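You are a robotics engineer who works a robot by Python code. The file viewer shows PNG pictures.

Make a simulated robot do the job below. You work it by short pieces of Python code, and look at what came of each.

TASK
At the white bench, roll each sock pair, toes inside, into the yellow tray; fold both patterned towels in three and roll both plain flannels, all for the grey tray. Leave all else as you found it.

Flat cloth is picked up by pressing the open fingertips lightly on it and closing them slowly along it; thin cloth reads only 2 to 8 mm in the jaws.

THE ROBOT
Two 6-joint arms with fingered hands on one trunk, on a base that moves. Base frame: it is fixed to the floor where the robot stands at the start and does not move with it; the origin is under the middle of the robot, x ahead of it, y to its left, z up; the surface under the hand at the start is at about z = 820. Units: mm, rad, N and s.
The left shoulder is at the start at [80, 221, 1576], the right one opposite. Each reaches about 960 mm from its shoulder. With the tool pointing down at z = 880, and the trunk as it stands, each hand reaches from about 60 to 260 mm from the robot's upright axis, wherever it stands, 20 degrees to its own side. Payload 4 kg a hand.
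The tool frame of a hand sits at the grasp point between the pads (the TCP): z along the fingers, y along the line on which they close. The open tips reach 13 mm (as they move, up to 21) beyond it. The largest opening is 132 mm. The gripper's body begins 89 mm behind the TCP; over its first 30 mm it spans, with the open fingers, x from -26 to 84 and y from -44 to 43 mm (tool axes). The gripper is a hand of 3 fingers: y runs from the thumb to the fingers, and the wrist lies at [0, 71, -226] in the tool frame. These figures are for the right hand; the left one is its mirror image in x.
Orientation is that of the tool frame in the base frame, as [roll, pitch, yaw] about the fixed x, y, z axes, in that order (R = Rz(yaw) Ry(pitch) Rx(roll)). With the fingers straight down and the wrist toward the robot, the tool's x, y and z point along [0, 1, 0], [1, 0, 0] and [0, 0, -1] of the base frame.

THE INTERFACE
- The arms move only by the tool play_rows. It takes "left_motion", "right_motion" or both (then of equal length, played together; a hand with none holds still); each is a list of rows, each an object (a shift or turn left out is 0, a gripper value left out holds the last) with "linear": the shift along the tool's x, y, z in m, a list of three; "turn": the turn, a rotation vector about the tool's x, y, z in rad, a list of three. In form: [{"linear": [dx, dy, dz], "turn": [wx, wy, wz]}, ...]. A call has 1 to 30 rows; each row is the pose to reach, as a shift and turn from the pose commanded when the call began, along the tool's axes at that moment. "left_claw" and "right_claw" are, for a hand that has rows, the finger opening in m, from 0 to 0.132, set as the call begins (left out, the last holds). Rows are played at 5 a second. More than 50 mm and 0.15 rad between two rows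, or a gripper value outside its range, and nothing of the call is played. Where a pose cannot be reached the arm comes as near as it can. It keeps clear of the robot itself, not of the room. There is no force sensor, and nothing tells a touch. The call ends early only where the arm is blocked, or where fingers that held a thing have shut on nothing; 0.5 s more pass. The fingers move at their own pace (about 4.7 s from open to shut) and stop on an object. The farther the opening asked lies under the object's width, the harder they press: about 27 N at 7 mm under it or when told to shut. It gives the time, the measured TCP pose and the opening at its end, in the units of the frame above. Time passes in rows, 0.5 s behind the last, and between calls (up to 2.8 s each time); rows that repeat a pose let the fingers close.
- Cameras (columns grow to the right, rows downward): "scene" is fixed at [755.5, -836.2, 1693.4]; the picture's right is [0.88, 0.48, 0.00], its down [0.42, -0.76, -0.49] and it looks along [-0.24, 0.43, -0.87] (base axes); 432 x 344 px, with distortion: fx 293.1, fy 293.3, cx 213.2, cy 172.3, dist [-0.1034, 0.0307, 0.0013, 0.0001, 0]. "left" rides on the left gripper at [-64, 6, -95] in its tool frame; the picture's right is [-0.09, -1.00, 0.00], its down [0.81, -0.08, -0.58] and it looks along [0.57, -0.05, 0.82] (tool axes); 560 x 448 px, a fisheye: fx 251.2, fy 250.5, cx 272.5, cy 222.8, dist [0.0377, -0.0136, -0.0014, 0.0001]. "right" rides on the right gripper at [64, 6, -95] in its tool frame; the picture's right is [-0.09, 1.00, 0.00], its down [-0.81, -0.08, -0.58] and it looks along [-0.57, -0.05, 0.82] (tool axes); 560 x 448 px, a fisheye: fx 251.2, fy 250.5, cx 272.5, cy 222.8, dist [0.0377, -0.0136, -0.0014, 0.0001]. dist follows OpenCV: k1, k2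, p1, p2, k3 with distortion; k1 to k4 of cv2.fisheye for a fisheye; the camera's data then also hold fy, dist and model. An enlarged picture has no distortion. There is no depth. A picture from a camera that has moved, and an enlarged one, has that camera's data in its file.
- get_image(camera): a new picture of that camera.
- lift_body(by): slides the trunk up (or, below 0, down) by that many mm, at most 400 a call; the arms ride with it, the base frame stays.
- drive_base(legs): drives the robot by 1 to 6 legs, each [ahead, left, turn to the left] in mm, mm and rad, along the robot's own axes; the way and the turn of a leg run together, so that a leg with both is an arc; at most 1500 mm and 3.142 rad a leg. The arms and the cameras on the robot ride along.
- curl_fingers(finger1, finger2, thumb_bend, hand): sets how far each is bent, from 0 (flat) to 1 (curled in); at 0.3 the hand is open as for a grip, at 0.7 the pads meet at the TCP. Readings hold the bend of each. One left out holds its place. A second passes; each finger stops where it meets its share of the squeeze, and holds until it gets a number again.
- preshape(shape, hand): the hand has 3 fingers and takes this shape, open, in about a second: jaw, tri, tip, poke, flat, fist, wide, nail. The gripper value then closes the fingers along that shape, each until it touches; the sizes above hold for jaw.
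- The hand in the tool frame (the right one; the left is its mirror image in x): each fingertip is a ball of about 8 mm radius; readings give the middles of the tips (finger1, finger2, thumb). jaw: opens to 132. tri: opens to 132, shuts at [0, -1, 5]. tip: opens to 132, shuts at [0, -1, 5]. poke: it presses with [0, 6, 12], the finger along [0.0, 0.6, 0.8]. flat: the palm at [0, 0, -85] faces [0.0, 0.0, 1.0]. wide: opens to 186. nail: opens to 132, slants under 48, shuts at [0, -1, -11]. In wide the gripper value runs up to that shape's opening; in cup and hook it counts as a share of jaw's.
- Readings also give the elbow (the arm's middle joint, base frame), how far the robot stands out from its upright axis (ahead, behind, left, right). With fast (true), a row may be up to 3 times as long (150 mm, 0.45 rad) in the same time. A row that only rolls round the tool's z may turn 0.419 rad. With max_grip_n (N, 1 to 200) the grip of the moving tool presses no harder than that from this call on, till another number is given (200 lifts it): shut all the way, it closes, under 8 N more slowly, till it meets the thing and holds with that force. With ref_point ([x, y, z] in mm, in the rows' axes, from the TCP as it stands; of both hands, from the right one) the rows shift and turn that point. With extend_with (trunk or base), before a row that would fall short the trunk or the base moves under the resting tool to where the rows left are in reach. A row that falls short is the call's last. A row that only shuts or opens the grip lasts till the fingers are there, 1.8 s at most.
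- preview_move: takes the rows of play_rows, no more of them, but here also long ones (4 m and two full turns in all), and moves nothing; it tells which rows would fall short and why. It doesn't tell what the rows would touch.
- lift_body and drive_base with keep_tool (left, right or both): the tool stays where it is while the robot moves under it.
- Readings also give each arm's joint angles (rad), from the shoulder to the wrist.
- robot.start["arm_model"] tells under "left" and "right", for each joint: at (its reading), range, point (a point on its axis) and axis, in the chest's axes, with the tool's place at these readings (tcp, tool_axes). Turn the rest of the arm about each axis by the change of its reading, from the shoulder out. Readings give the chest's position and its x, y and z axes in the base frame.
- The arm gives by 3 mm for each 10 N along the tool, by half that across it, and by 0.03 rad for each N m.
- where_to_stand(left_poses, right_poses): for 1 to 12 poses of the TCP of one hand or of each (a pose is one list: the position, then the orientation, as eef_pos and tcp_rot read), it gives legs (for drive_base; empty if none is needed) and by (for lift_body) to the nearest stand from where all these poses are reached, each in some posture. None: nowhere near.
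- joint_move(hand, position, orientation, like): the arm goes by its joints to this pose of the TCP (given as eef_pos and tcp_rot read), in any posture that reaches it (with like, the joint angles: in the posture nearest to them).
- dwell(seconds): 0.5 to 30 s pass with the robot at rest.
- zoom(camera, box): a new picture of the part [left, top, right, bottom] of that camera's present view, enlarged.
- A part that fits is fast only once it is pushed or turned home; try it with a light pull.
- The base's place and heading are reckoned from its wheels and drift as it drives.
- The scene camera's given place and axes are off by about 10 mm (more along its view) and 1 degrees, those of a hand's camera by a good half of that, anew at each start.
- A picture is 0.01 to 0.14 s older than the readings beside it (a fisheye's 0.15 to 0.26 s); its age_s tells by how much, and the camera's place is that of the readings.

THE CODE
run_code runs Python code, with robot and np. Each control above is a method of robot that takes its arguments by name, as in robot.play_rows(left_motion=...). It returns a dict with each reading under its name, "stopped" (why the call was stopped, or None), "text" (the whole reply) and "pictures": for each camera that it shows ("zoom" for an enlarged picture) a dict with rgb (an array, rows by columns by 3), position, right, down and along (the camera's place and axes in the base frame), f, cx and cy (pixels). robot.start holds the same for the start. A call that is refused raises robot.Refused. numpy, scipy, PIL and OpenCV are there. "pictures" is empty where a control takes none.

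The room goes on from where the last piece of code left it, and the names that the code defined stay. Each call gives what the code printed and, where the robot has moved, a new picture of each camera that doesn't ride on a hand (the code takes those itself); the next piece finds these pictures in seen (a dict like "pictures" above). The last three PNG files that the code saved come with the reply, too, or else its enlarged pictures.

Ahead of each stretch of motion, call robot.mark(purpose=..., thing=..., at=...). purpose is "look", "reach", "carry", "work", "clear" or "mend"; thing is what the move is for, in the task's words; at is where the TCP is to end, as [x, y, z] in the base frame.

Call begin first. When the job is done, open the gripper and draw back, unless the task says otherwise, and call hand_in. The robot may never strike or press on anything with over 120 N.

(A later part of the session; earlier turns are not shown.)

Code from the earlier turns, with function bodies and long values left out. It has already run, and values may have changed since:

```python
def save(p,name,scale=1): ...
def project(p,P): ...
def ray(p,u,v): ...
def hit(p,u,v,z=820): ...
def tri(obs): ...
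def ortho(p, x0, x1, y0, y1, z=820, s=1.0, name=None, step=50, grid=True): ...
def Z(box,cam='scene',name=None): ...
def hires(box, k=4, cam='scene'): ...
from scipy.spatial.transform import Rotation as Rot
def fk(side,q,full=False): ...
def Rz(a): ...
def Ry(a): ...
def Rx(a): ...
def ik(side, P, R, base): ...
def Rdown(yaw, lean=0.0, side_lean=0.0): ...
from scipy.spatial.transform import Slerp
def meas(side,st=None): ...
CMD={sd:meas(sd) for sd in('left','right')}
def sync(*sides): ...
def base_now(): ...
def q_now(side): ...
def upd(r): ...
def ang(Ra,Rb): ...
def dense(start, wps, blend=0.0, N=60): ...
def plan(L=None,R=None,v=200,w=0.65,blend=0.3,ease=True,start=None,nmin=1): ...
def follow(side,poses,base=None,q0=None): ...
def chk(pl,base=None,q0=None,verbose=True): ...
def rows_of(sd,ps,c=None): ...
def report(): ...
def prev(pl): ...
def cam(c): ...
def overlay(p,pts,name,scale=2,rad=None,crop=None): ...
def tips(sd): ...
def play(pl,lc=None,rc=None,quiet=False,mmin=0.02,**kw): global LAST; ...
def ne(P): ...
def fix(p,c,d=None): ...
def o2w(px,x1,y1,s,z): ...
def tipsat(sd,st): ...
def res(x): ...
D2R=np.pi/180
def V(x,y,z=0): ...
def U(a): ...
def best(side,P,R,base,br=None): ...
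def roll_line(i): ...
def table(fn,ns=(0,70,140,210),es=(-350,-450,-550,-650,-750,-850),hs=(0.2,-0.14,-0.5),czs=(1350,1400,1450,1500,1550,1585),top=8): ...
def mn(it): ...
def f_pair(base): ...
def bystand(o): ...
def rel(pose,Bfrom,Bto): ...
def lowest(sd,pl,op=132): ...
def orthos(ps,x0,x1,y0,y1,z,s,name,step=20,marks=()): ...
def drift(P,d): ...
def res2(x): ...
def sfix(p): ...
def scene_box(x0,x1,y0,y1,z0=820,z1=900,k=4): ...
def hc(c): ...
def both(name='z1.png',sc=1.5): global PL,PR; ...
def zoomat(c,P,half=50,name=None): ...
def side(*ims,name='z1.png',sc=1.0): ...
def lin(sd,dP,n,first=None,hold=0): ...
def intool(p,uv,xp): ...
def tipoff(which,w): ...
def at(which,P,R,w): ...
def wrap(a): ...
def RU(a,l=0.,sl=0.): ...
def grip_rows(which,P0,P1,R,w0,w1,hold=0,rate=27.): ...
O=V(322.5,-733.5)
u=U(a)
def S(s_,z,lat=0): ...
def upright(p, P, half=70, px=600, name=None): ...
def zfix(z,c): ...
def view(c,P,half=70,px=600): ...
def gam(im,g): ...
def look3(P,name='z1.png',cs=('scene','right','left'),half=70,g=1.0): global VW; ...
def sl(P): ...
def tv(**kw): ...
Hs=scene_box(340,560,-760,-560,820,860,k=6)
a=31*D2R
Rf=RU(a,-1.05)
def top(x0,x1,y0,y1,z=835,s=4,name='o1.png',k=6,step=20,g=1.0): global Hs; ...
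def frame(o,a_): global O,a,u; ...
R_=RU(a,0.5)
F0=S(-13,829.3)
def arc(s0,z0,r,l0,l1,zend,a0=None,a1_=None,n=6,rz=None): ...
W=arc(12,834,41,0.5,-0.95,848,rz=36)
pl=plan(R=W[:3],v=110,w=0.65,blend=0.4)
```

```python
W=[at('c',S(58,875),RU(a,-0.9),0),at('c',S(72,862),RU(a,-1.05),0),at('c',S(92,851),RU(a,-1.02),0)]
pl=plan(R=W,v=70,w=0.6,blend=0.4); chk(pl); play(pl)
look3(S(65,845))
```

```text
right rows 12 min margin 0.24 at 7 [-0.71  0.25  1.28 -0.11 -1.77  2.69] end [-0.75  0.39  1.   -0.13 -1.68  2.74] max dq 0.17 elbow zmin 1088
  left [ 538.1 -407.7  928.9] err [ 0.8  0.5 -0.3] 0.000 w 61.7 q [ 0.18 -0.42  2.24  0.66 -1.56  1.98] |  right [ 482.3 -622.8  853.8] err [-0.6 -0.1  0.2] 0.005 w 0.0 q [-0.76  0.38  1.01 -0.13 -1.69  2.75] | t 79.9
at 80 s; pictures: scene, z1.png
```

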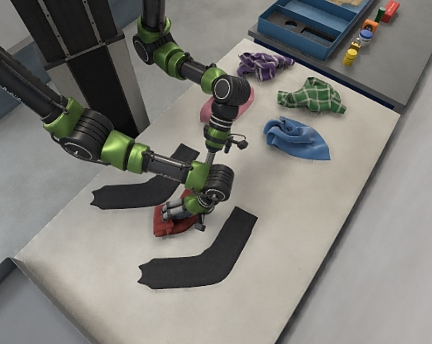

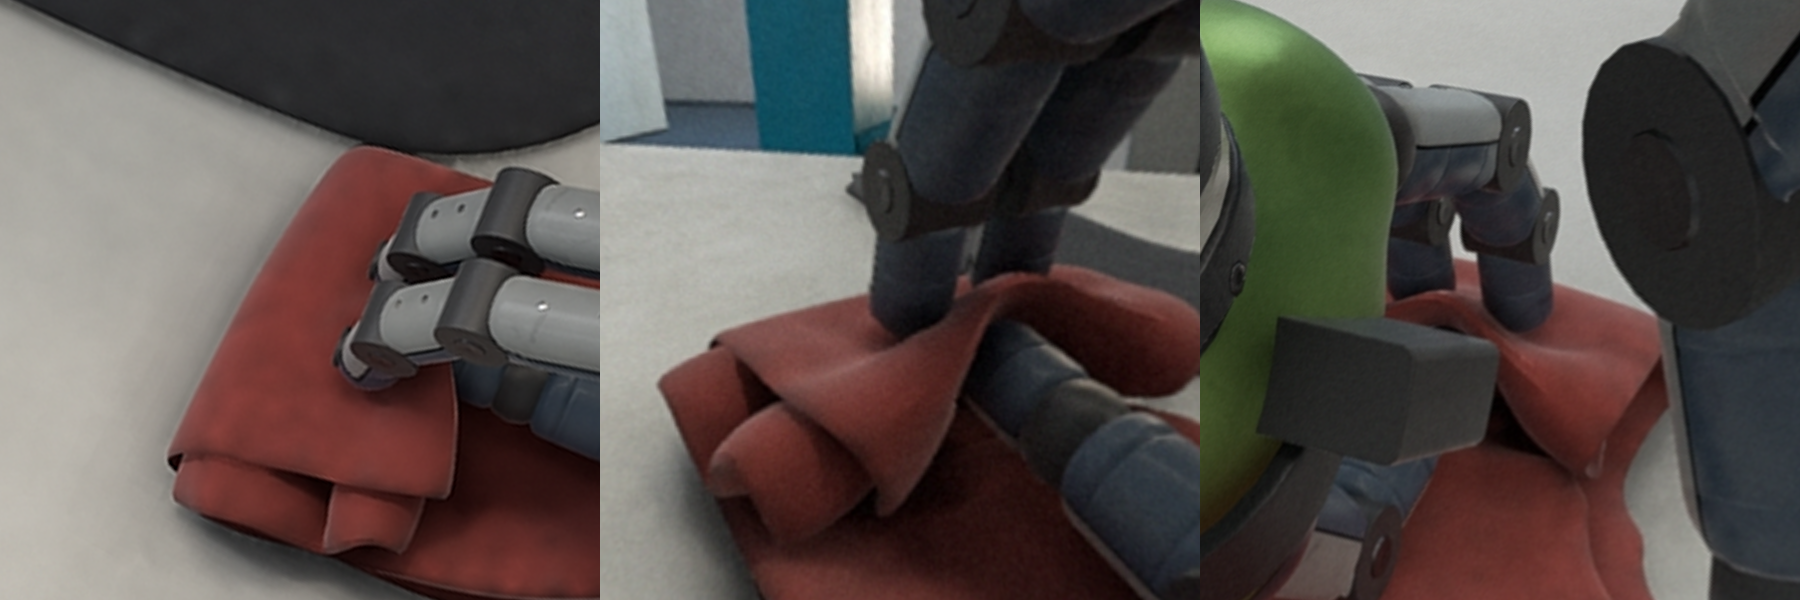

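```python
Rf=RU(a,-1.02); T0=CMD['right'][0]+Rf@tipoff('t',0); print(sl(T0))
pl=plan(L=[(V(600,-110,990),Rdown(135*D2R))],v=240); chk(pl)
n=len(pl['left'])
gr=grip_rows('t',T0,T0-V(0,0,2),Rf,0,20)
p2=plan(R=[at('t',T0+u*28-V(0,0,1),Rf,24),at('t',T0+u*28+V(0,0,35),RU(a,-0.7),36),at('f',S(60,895),RU(a,-0.1),44),at('f',S(28,872),RU(a,0.45),44)],v=130,w=0.7,start={'right':gr[-1]})
pl['right']=gr+p2['right']; pl['left']=pl['left']+[pl['left'][-1]]*(len(pl['right'])-n)
chk(pl); prev(pl)
play(pl,rc=44)
look3(S(75,840)); top(380,600,-720,-480,z=840)
```

```text
[ 97.   0. 844.]
left rows 9 min margin 0.10 at 8 [ 1.23 -0.14  2.2   0.75 -1.91  1.93] end [ 1.23 -0.14  2.2   0.75 -1.91  1.93] max dq 0.20 elbow zmin 1088
left rows 18 min margin 0.10 at 8 [ 1.23 -0.14  2.2   0.75 -1.91  1.93] end [ 1.23 -0.14  2.2   0.75 -1.91  1.93] max dq 0.20 elbow zmin 1088
right rows 18 min margin 0.25 at 5 [-0.76  0.42  0.97 -0.12 -1.69  2.75] end [-0.06 -0.41  1.97  1.11 -1.13  1.76] max dq 0.23 elbow zmin 1088
left hand would fall short: row 2, 3, 4, 5, 6, 7, 8, 9, 10, 11, 12, 13, 14, 15, 16, 17, 18 (row 2: the arm would meet the robot's body; short by 16.0 mm and 0.035 rad; another posture of the arm reaches the last pose; with extend_with the robot looks for a place from which the rows are in reach)
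left fingertips at the last pose, as now bent (base frame): [[582.0, -74.0, 986.0], [565.0, -91.0, 986.0], [630.0, -139.0, 987.0]]
right fingertips at the last pose, as now bent (base frame): [[452.0, -661.0, 880.0], [438.0, -642.0, 880.0], [456.0, -644.0, 891.0]]
STOPPED None
time: 81.7
left_eef_pos: [542.2, -387.3, 934.1]
left_tcp_rot: [-3.14, -0.004, -3.074]
left_width: 61.7
left_shape: jaw
left_bend: [0.51, 0.51, 0.51]
left_fingertips: [[-12.0, 38.4, 4.7], [12.3, 38.3, 5.6], [-0.2, -39.8, 4.2]]
left_joint angles: [0.274, -0.431, 0.0, 2.264, 0.667, -1.595, 1.957]
left_elbow: [205.0, -243.0, 1108.0]
left hand out of reach, approached as far as the arm can: row 2 (row 2: the arm would meet the robot's body; short by 16.0 mm and 0.035 rad)
right_eef_pos: [480.6, -624.3, 858.8]
right_tcp_rot: [2.121, -0.002, -0.908]
right_width: 44.9
right_shape: jaw
right_bend: [0.57, 0.57, 0.57]
right_fingertips: [[11.6, 30.1, 5.0], [-11.9, 29.5, 5.8], [0.1, -30.4, 3.4]]
right_joint angles: [-0.752, 0.372, 0.0, 1.038, -0.127, -1.707, 2.742]
right_elbow: [282.0, -614.0, 1129.0]
left joints allow a turn about the tool's z of: [0.524, -0.873]
right joints allow a turn about the tool's z of: [0.175, -1.047]
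trunk travel left (down, up): [-717.0, 123.0]
robot x, y, heading: [150.3, -426.4, -0.491]
stands out: [510.0, 290.0, 340.0, 320.0]
chest position: [150.9, -425.9, 1464.7]
chest axes: [[0.8814, -0.4723, -0.0007], [0.4723, 0.8814, -0.0006], [0.0009, 0.0002, 1.0]]
Traceback (most recent call last):
  File "code46", line 9, in <module>
    play(pl,rc=44)
    ~~~~^^^^^^^^^^
  File "code10", line 20, in play
    print('STOPPED',r['stopped']); print(r['text']); sync(); raise RuntimeError('stopped')
                                                             ^^^^^^^^^^^^^^^^^^^^^^^^^^^^^
RuntimeError: stopped
at 82 s; pictures: scene
```

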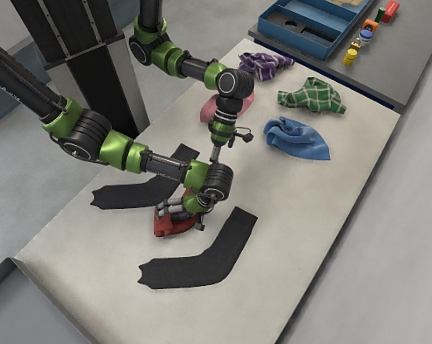

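```python
def preview_ok(pl,verbose=True):
    a_={}
    for sd,ps in pl.items():
        idx=np.unique(np.linspace(0,len(ps)-1,min(30,len(ps))).round().astype(int)); a_[sd+'_motion']=rows_of(sd,[ps[i] for i in idx])
    t=robot.preview_move(**a_)['text']; ok='fall short' not in t
    if not ok and verbose: print(t)
    return ok
_play=play
def play(pl,*a_,**kw):
    if not preview_ok(pl): raise RuntimeError('preview')
    return _play(pl,*a_,**kw)
def join(*pls):
    out={}
    for p in pls:
        for sd,ps in p.items(): out[sd]=out.get(sd,[])+list(ps)
    n=max(len(v) for v in out.values())
    return {sd:v+[v[-1]]*(n-len(v)) for sd,v in out.items()}
T0=tips('right')[2]; print(sl(T0))
pL_=plan(L=[(V(660,-330,975),Rdown(110*D2R)),(V(690,-90,990),Rdown(140*D2R))],v=200)
p2=plan(R=[at('t',T0+u*8+V(0,0,10),Rf,44),at('t',T0+u*30+V(0,0,14),Rf,44),at('t',T0+u*30+V(0,0,45),RU(a,-0.7),44),at('f',S(60,895),RU(a,-0.1),44),at('f',S(28,872),RU(a,0.45),44)],v=130,w=0.7)
pl=join(pL_,p2); chk(pl)
play(pl)
look3(S(75,840)); top(380,600,-720,-480,z=840)
```

```text
[107.  -0. 831.]
left rows 15 min margin 0.23 at 9 [ 1.05  0.02  2.03  0.69 -1.78  2.07] end [ 1.1   0.06  1.99  0.69 -1.78  2.07] max dq 0.11 elbow zmin 1088
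right rows 15 min margin 0.26 at 2 [-0.76  0.41  1.06 -0.1  -1.72  2.74] end [-0.06 -0.41  1.97  1.11 -1.13  1.76] max dq 0.23 elbow zmin 1088
  left [690.8 -89.8 990. ] err [0.8 0.2 0. ] 0.003 w 61.7 q [ 1.12  0.06  1.98  0.69 -1.78  2.06] |  right [ 448.2 -649.2  887.6] err [-0.4  0.3 -2. ] 0.004 w 44.4 q [-0.08 -0.42  1.97  1.11 -1.11  1.76] | t 85.6
at 86 s; pictures: scene, z1.png, o1.png
```

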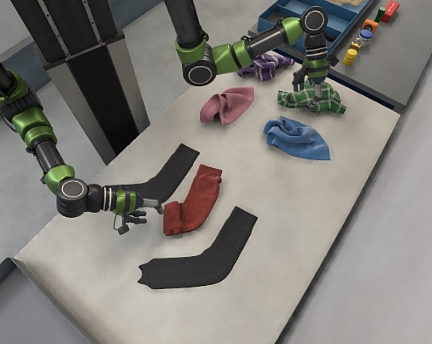

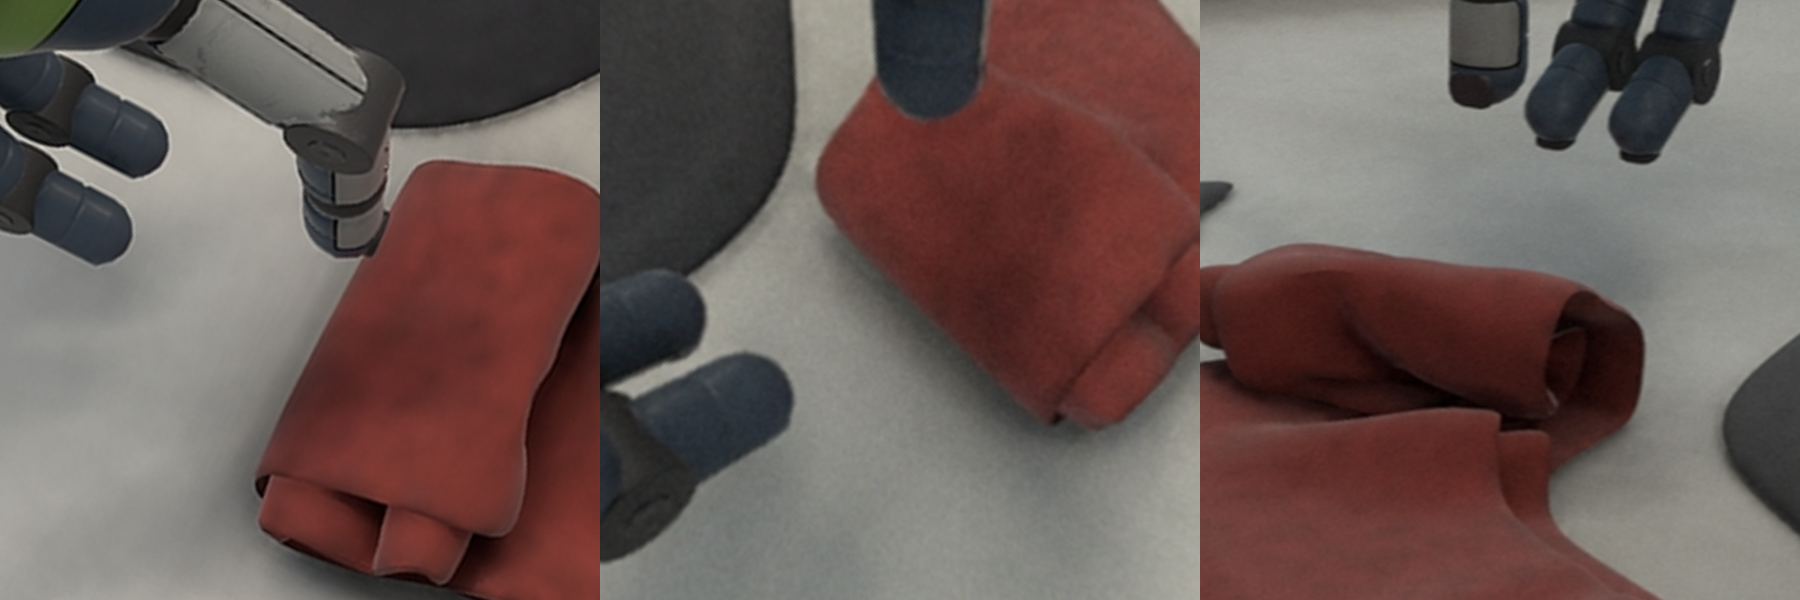

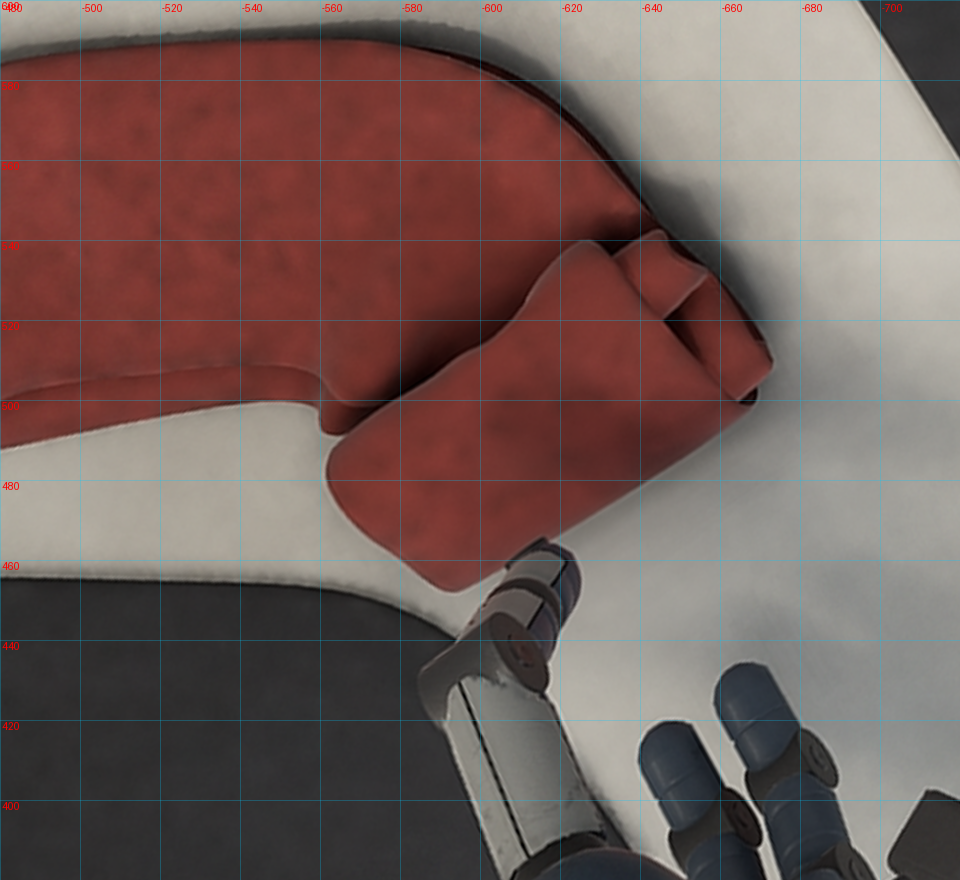

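```python
sync()
def pinch_rear(sd='right',lean=0.5,w=42,back=13,push=17,zf=829.3,lat=0,approach=None):
    R_=RU(a,lean); F0=S(-back,zf,lat)
    pl=plan(R=(approach or [])+[at('f',F0+V(0,0,22)-u*6,R_,w),at('f',F0,R_,w)],v=130,w=0.7); play(pl,rc=w,quiet=True)
    pl={'right':grip_rows('f',F0,F0+u*push+V(0,0,0.5),R_,w,0,hold=1)}
    play(pl,rc=0)
def flip_path(P0,P1,a0,a1_,h,l0=0.5,l1=-0.98,n=6):
    W=[]
    for t in np.linspace(0,1,n+1)[1:]:
        th=np.pi*t; k=(1-np.cos(th))/2
        P=P0+(P1-P0)*k+V(0,0,h*np.sin(th))
        W.append(at('c',P,RU(a0+(a1_-a0)*min(1,t*1.15),l0+(l1-l0)*min(1,t*1.2)),0))
    return W
frame((477,-631),34*D2R)
P0=S(12,834);P1=V(548,-541,852)
W=flip_path(P0,P1,a,72*D2R,38)
chk(plan(R=W,v=110,w=0.65,blend=0.4,start={'right':at('c',P0,RU(a,0.5),0)}))
pinch_rear()
look3(S(25,840),'z0.png')
pl=plan(R=W,v=110,w=0.65,blend=0.4); play(pl)
look3(P1-V(5,20,10))
```

```text
right rows 16 min margin 0.37 at 11 [-0.88  0.33  1.27 -0.03 -1.63  2.4 ] end [-0.99  0.53  0.79 -0.19 -1.53  2.41] max dq 0.20 elbow zmin 1088
  left [690.6 -89.8 990.1] err [-0.2  0.   0.1] 0.000 w 61.7 q [ 1.12  0.06  1.98  0.69 -1.78  2.06] |  right [ 484.4 -626.2  838.8] err [ 0.3 -0.   0.8] 0.003 w 1.2 q [-0.22 -0.36  1.75  1.23 -0.86  1.66] | t 89.3
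  left [690.7 -89.9 989.9] err [-0.1 -0.1 -0.1] 0.000 w 61.7 q [ 1.12  0.06  1.99  0.69 -1.78  2.06] |  right [ 549.5 -537.   855. ] err [0.2 0.1 0.2] 0.005 w 2.6 q [-0.99  0.53  0.79 -0.19 -1.53  2.42] | t 93.6
at 95 s; pictures: scene, z0.png, z1.png
```

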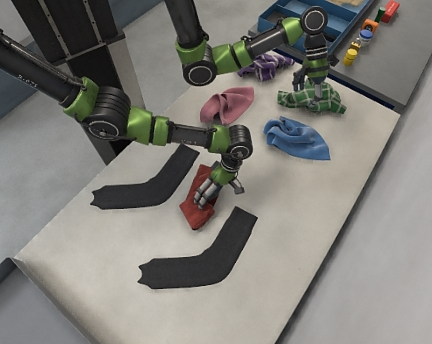

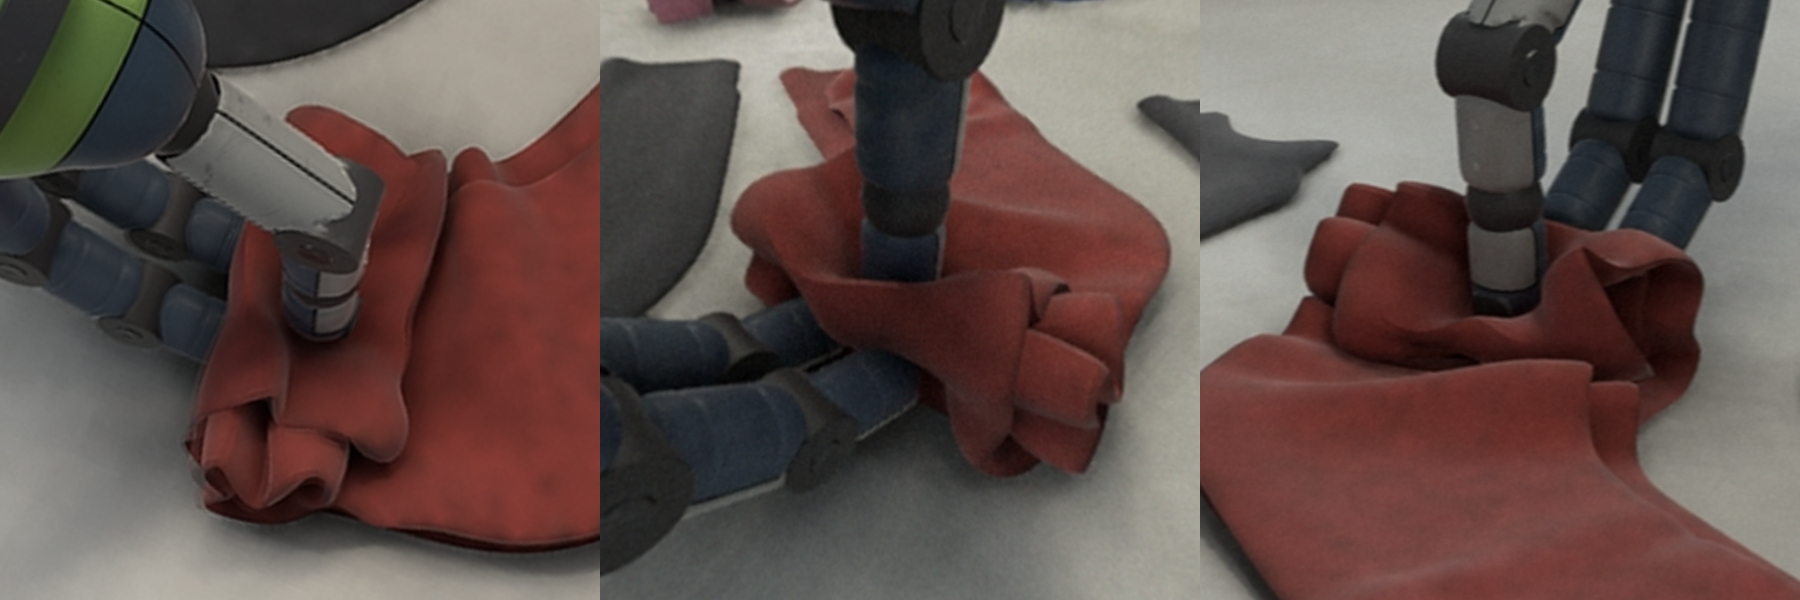

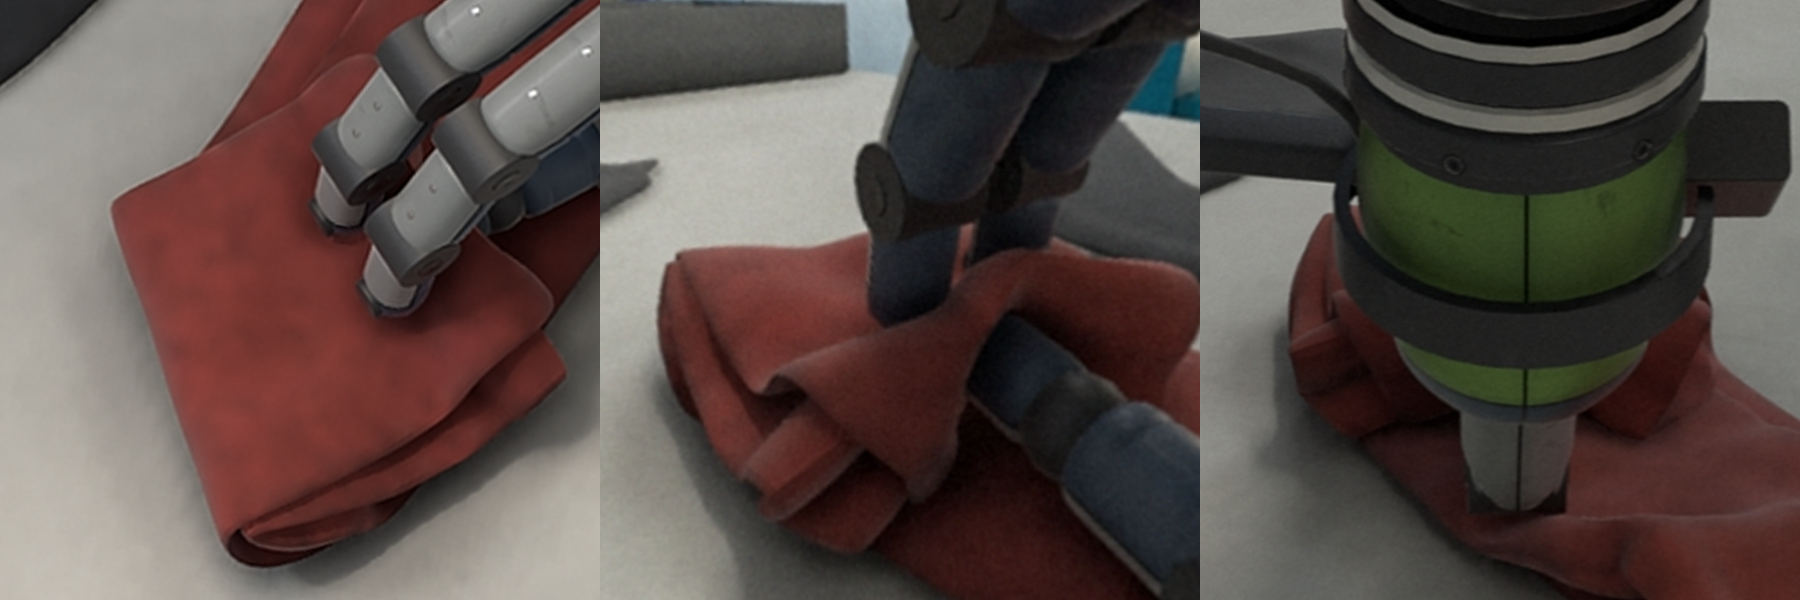

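```python
a_=72*D2R; ub=U(62*D2R)
W=[at('c',P1-ub*28+V(0,0,24),RU(a_,-0.98),0),at('c',P1-ub*58+V(0,0,24),RU(a_,-0.98),0),at('c',P1-ub*54+V(0,0,8),RU(a_,-0.98),0),at('c',P1-ub*34+V(0,0,0),RU(a_,-0.98),0)]
robot.mark(purpose='mend',thing='tighten the red sock roll',at=W[-1][0].tolist())
pl=plan(R=W,v=70,blend=0.35); play(pl)
P1=P1-ub*34
look3(P1-V(5,20,10)); top(420,640,-660,-380,z=840,s=3.5)
```

```text
left [690.9 -89.7 990. ] err [0.1 0.1 0. ] 0.000 w 61.7 q [ 1.12  0.06  1.99  0.69 -1.78  2.06] |  right [ 533.4 -567.   854.5] err [ 0.1  0.1 -0.3] 0.006 w 2.6 q [-0.96  0.42  0.98 -0.2  -1.59  2.37] | t 97.6
at 100 s; pictures: scene, z1.png, o1.png
```

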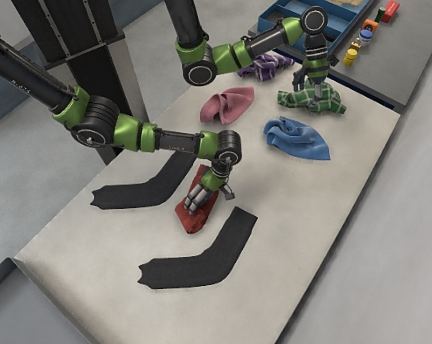

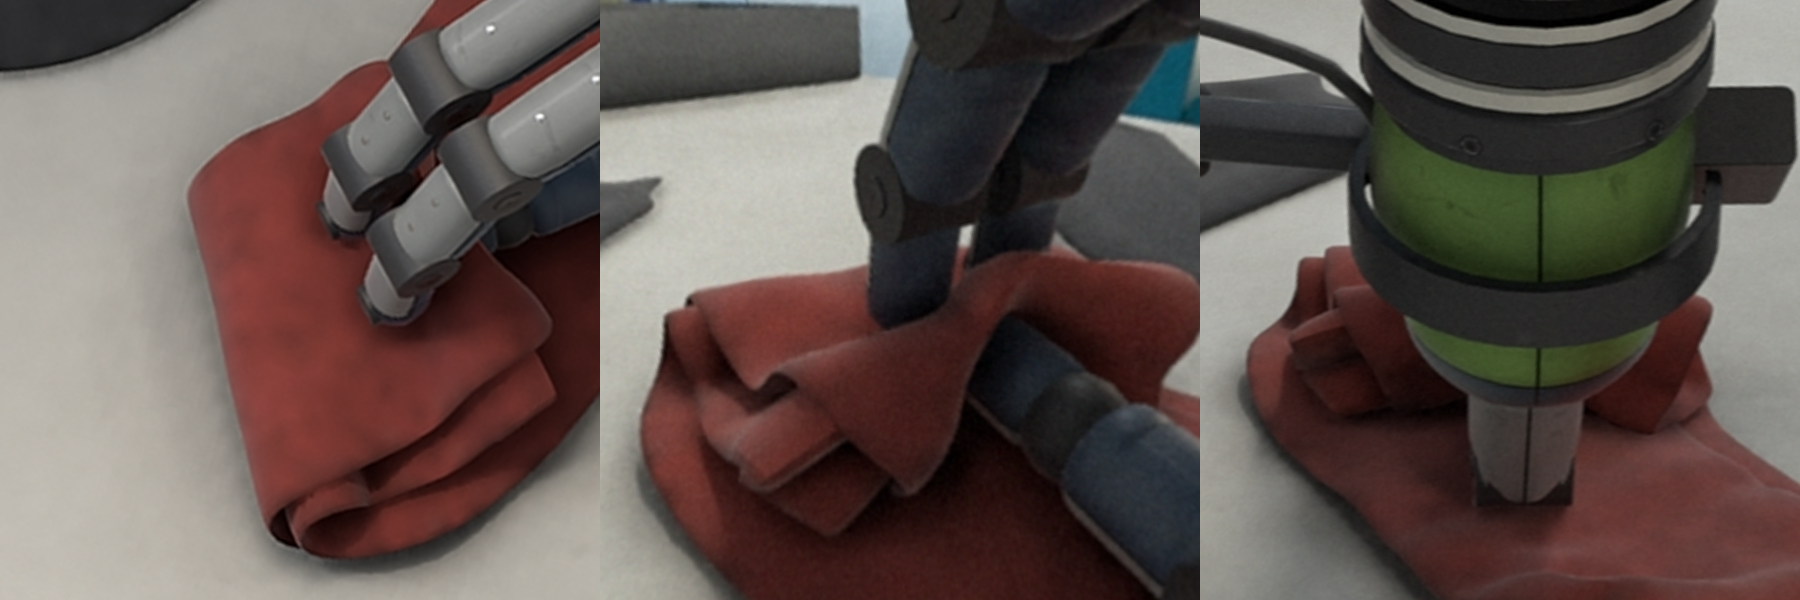

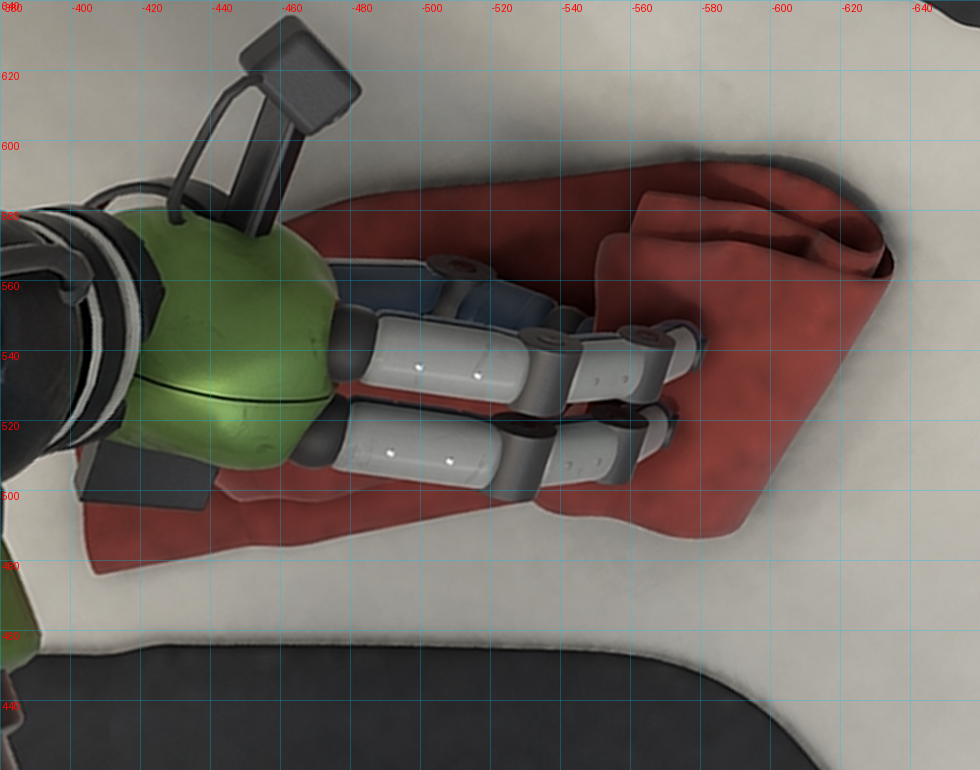

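```python
def release_back(Pnext,Rnext,sd='right',w1=42,out=26,rise=40,w0=2):
    P,R=CMD[sd]; T=P+R@tipoff('t',w0); d=-R[:,2]*[1,1,0]; d/=np.linalg.norm(d)
    Tn=Pnext+Rnext@tipoff('t',w1); Rm=Slerp([0,1],Rot.from_matrix([R,Rnext]))([0.2,0.6]).as_matrix()
    mid=(T+d*out)*0.4+Tn*0.6; mid[2]=max(T[2]+rise+5,Tn[2]+5)
    tp=plan(R=[(T+d*out+V(0,0,5),R),(T+d*out+V(0,0,rise),Rm[0]),(mid,Rm[1]),(Tn,Rnext)],start={'right':(T,R)},v=130,w=0.7)['right']
    tp=[(T,R)]*2+tp
    return {sd:[at('t',Tp,Rp,min(w1,w0+27*0.2*(i+1))) for i,(Tp,Rp) in enumerate(tp)]}
frame((527,-613),66*D2R)
Pn,Rn=at('f',S(-20,868),RU(a,0.45),42)
pl=release_back(Pn,Rn); chk(pl)
robot.mark(purpose='work',thing='roll the red socks from the toes',at=Pn.tolist())
play(pl,rc=42)
look3(S(35,840)); top(420,640,-660,-380,z=840,s=3.5)
```

```text
right rows 16 min margin 0.32 at 5 [-0.89  0.29  1.39 -0.03 -1.69  2.3 ] end [-0.2  -0.05  1.65  1.14 -1.46  1.64] max dq 0.20 elbow zmin 1088
  left [690.9 -89.6 990. ] err [0.1 0.2 0. ] 0.000 w 61.7 q [ 1.12  0.06  1.99  0.69 -1.78  2.06] |  right [ 528.8 -609.6  884.9] err [ 0.2 -0.2 -0.2] 0.002 w 42.2 q [-0.21 -0.06  1.65  1.14 -1.45  1.65] | t 104.4
at 104 s; pictures: scene, z1.png, o1.png
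```

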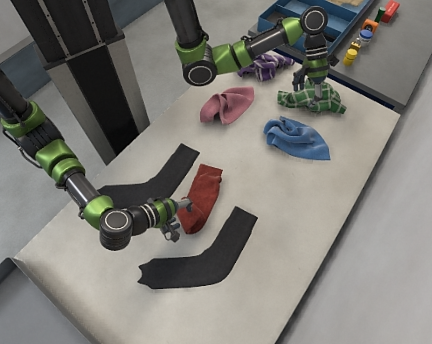

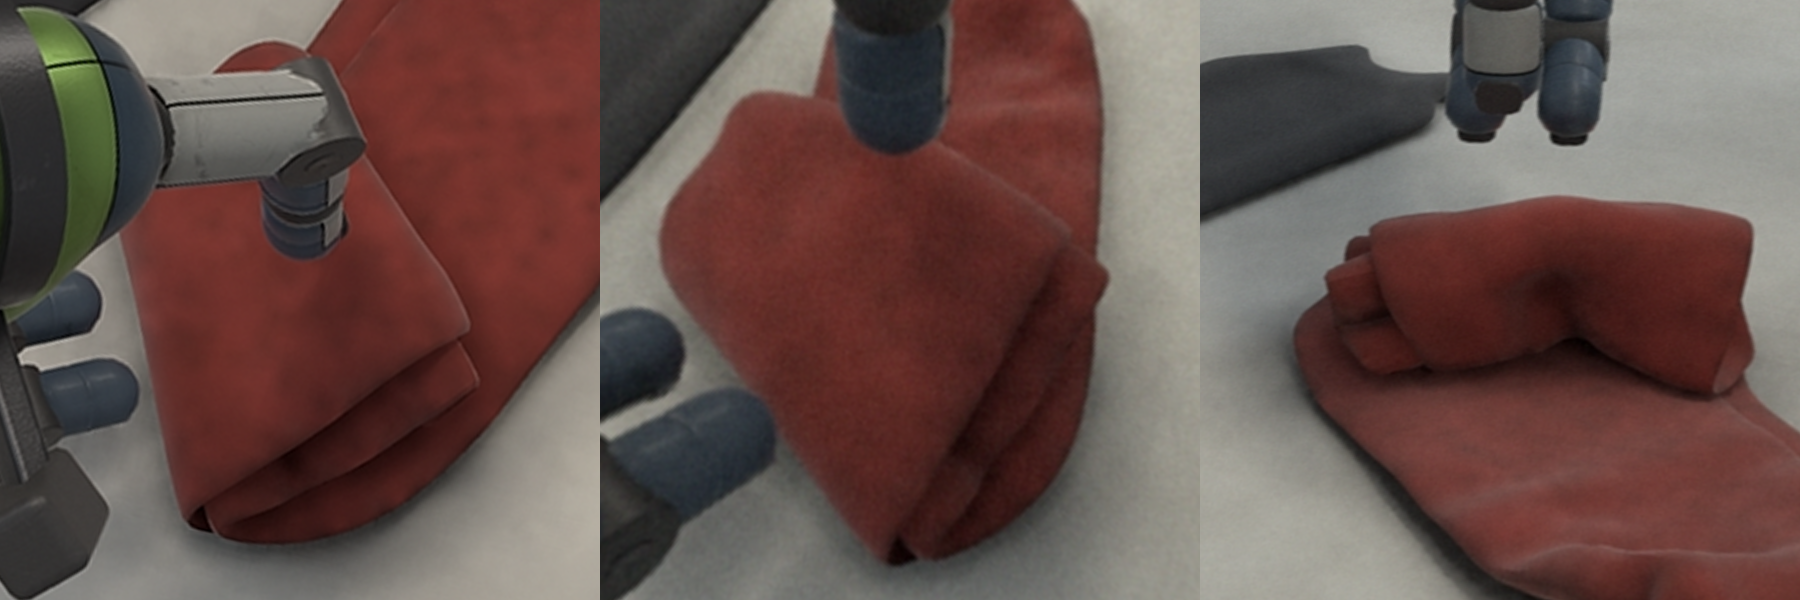

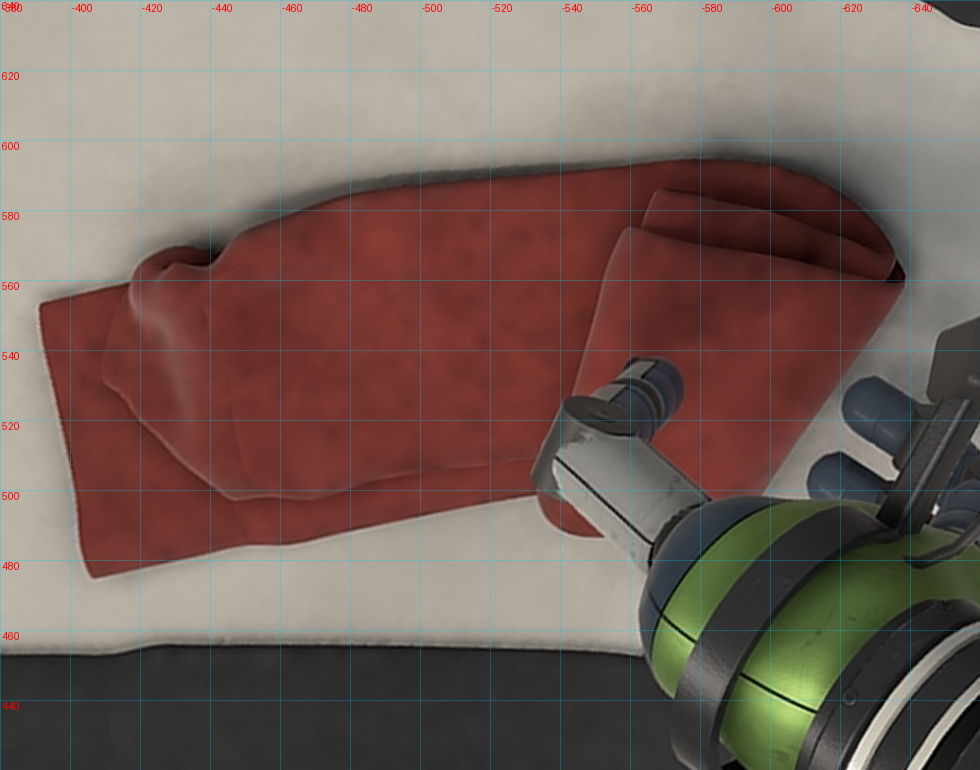

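```python
frame((530,-603),72*D2R)
P0=S(22,840);P1=V(541,-517,853)
W=flip_path(P0,P1,a,99*D2R,23)
chk(plan(R=W,v=110,w=0.65,blend=0.4,start={'right':at('c',P0,RU(a,0.5),0)}))
pinch_rear(w=50,back=2,push=16,zf=835)
look3(S(25,840),'z0.png')
pl=plan(R=W,v=110,w=0.65,blend=0.4); play(pl)
look3(P1-V(0,20,10))
```

```text
right rows 15 min margin 0.38 at 10 [-0.96  0.24  1.39  0.   -1.62  1.99] end [-1.11  0.33  1.1  -0.25 -1.57  2.05] max dq 0.13 elbow zmin 1090
  left [690.8 -89.6 989.9] err [ 0.   0.2 -0.1] 0.000 w 61.7 q [ 1.12  0.06  1.98  0.69 -1.78  2.06] |  right [ 535.7 -585.3  844.7] err [-0.1 -0.   1. ] 0.006 w 0.0 q [-0.25  0.01  1.43  1.21 -1.46  1.48] | t 108.7
  left [690.9 -89.7 989.9] err [ 0.1  0.1 -0.1] 0.000 w 61.7 q [ 1.12  0.06  1.99  0.69 -1.78  2.06] |  right [ 540.3 -512.6  856. ] err [-0.1  0.3  0.2] 0.005 w 0.0 q [-1.12  0.34  1.1  -0.25 -1.57  2.06] | t 112.4
at 112 s; pictures: scene, z0.png, z1.png
```

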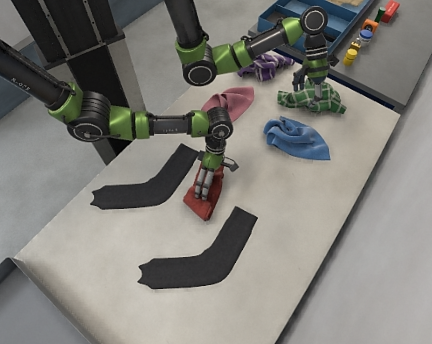

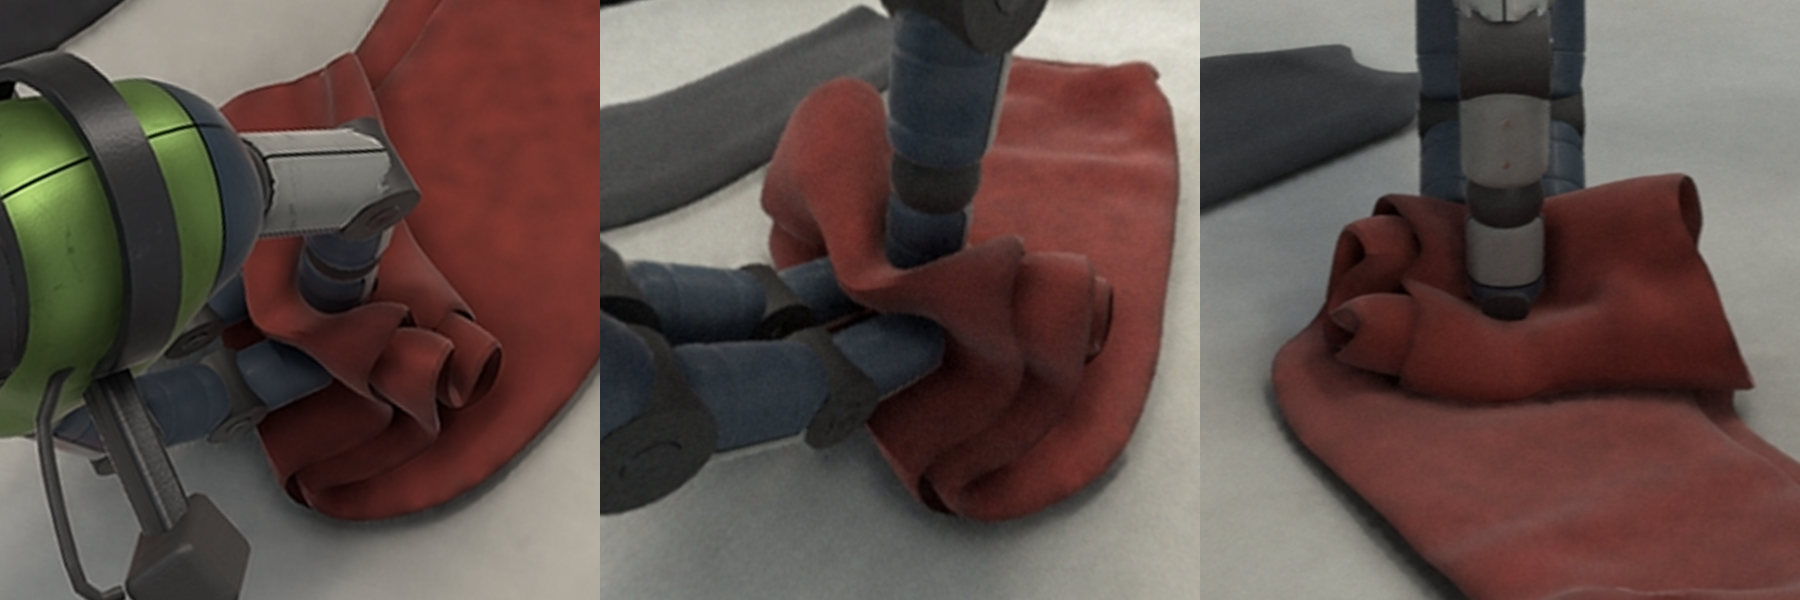

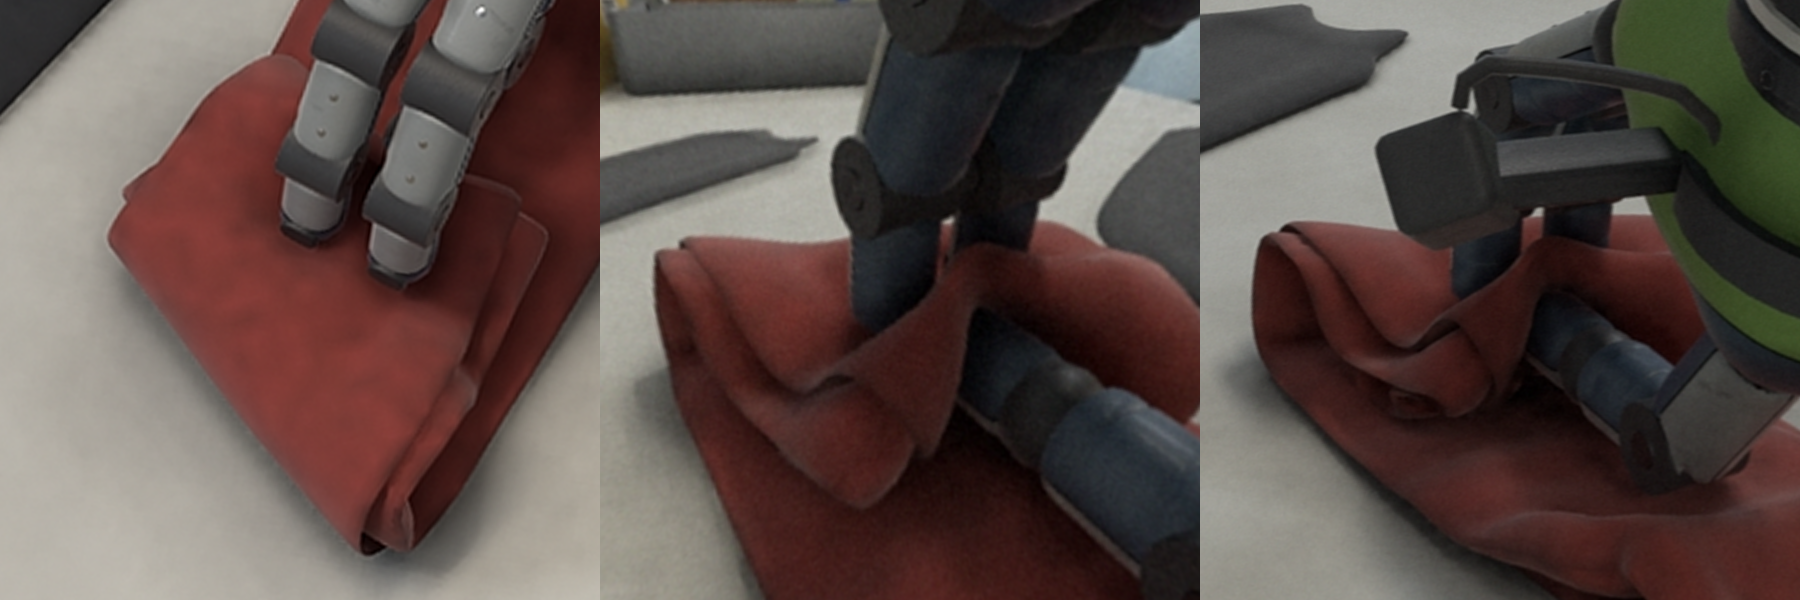

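```python
frame((540,-560),95*D2R)
Pn,Rn=at('f',S(-5,878),RU(a,0.45),50)
pl=release_back(Pn,Rn,w1=50); chk(pl)
play(pl,rc=50)
look3(S(35,840)); top(420,640,-620,-340,z=845,s=3.5)
```

```text
right rows 16 min margin 0.25 at 15 [-0.39  0.15  1.44  1.14 -1.75  1.51] end [-0.39  0.15  1.44  1.14 -1.75  1.51] max dq 0.16 elbow zmin 1098
  left [691.  -89.6 989.9] err [ 0.2  0.2 -0.1] 0.000 w 61.7 q [ 1.12  0.06  1.99  0.69 -1.78  2.06] |  right [ 538.1 -537.5  897.1] err [0.1 0.  0.2] 0.004 w 51.1 q [-0.4   0.15  1.45  1.14 -1.74  1.52] | t 116.0
at 116 s; pictures: scene, z1.png, o1.png
```

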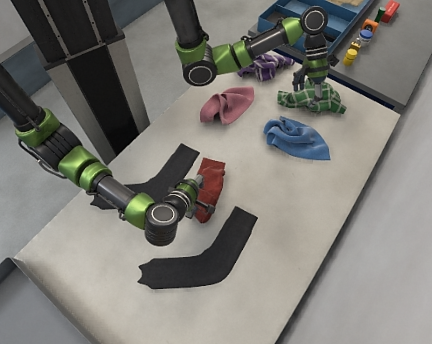

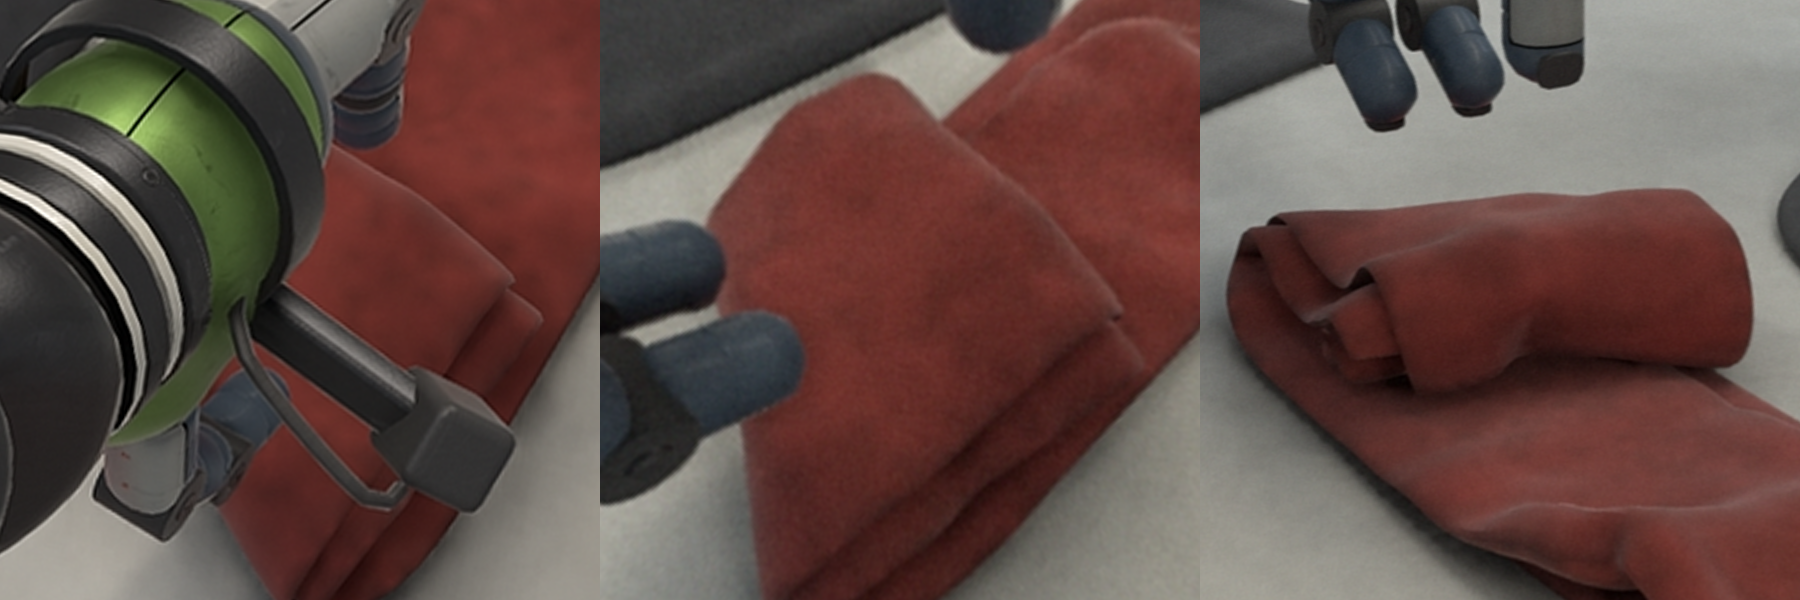

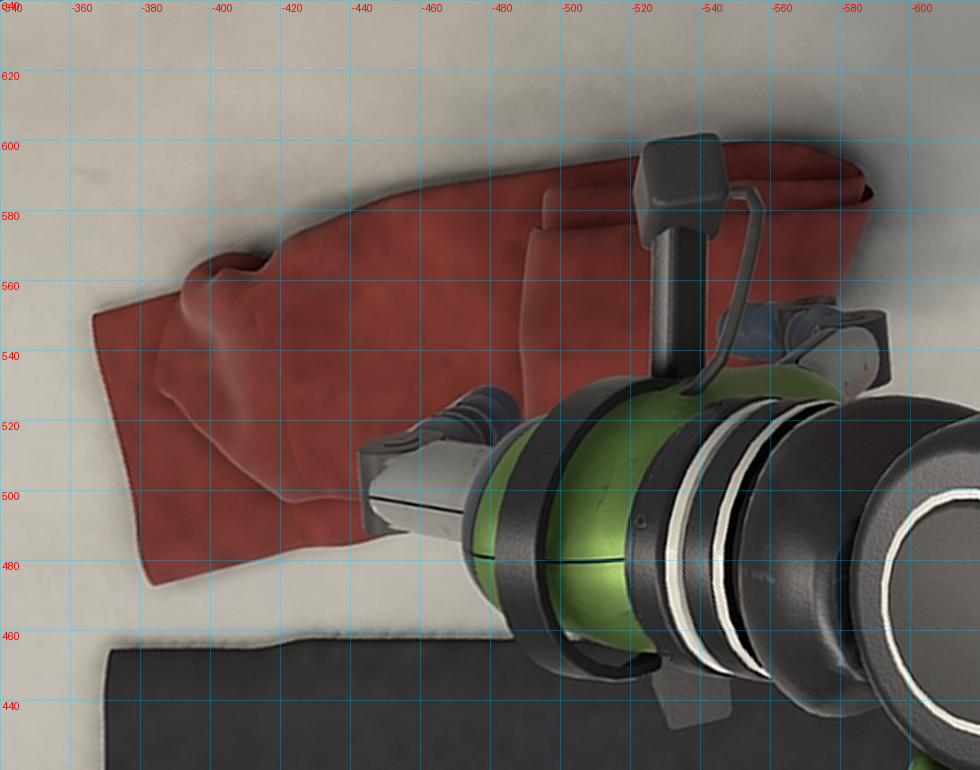

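```python
PR=hc('right'); orthos([PR],450,640,-630,-420,848,4,'o1.png')
tv(right=(1118,318),left=(1365,272)); tv(scene=(513,280),right=(1118,318)); 
```

```text
[ 576. -502.  863.] s,lat,z [ 54. -41. 863.] [0.6 0.6]
[ 575. -496.  853.] s,lat,z [ 61. -40. 853.] [1.5 1.5]
at 116 s; pictures: o1.png
```

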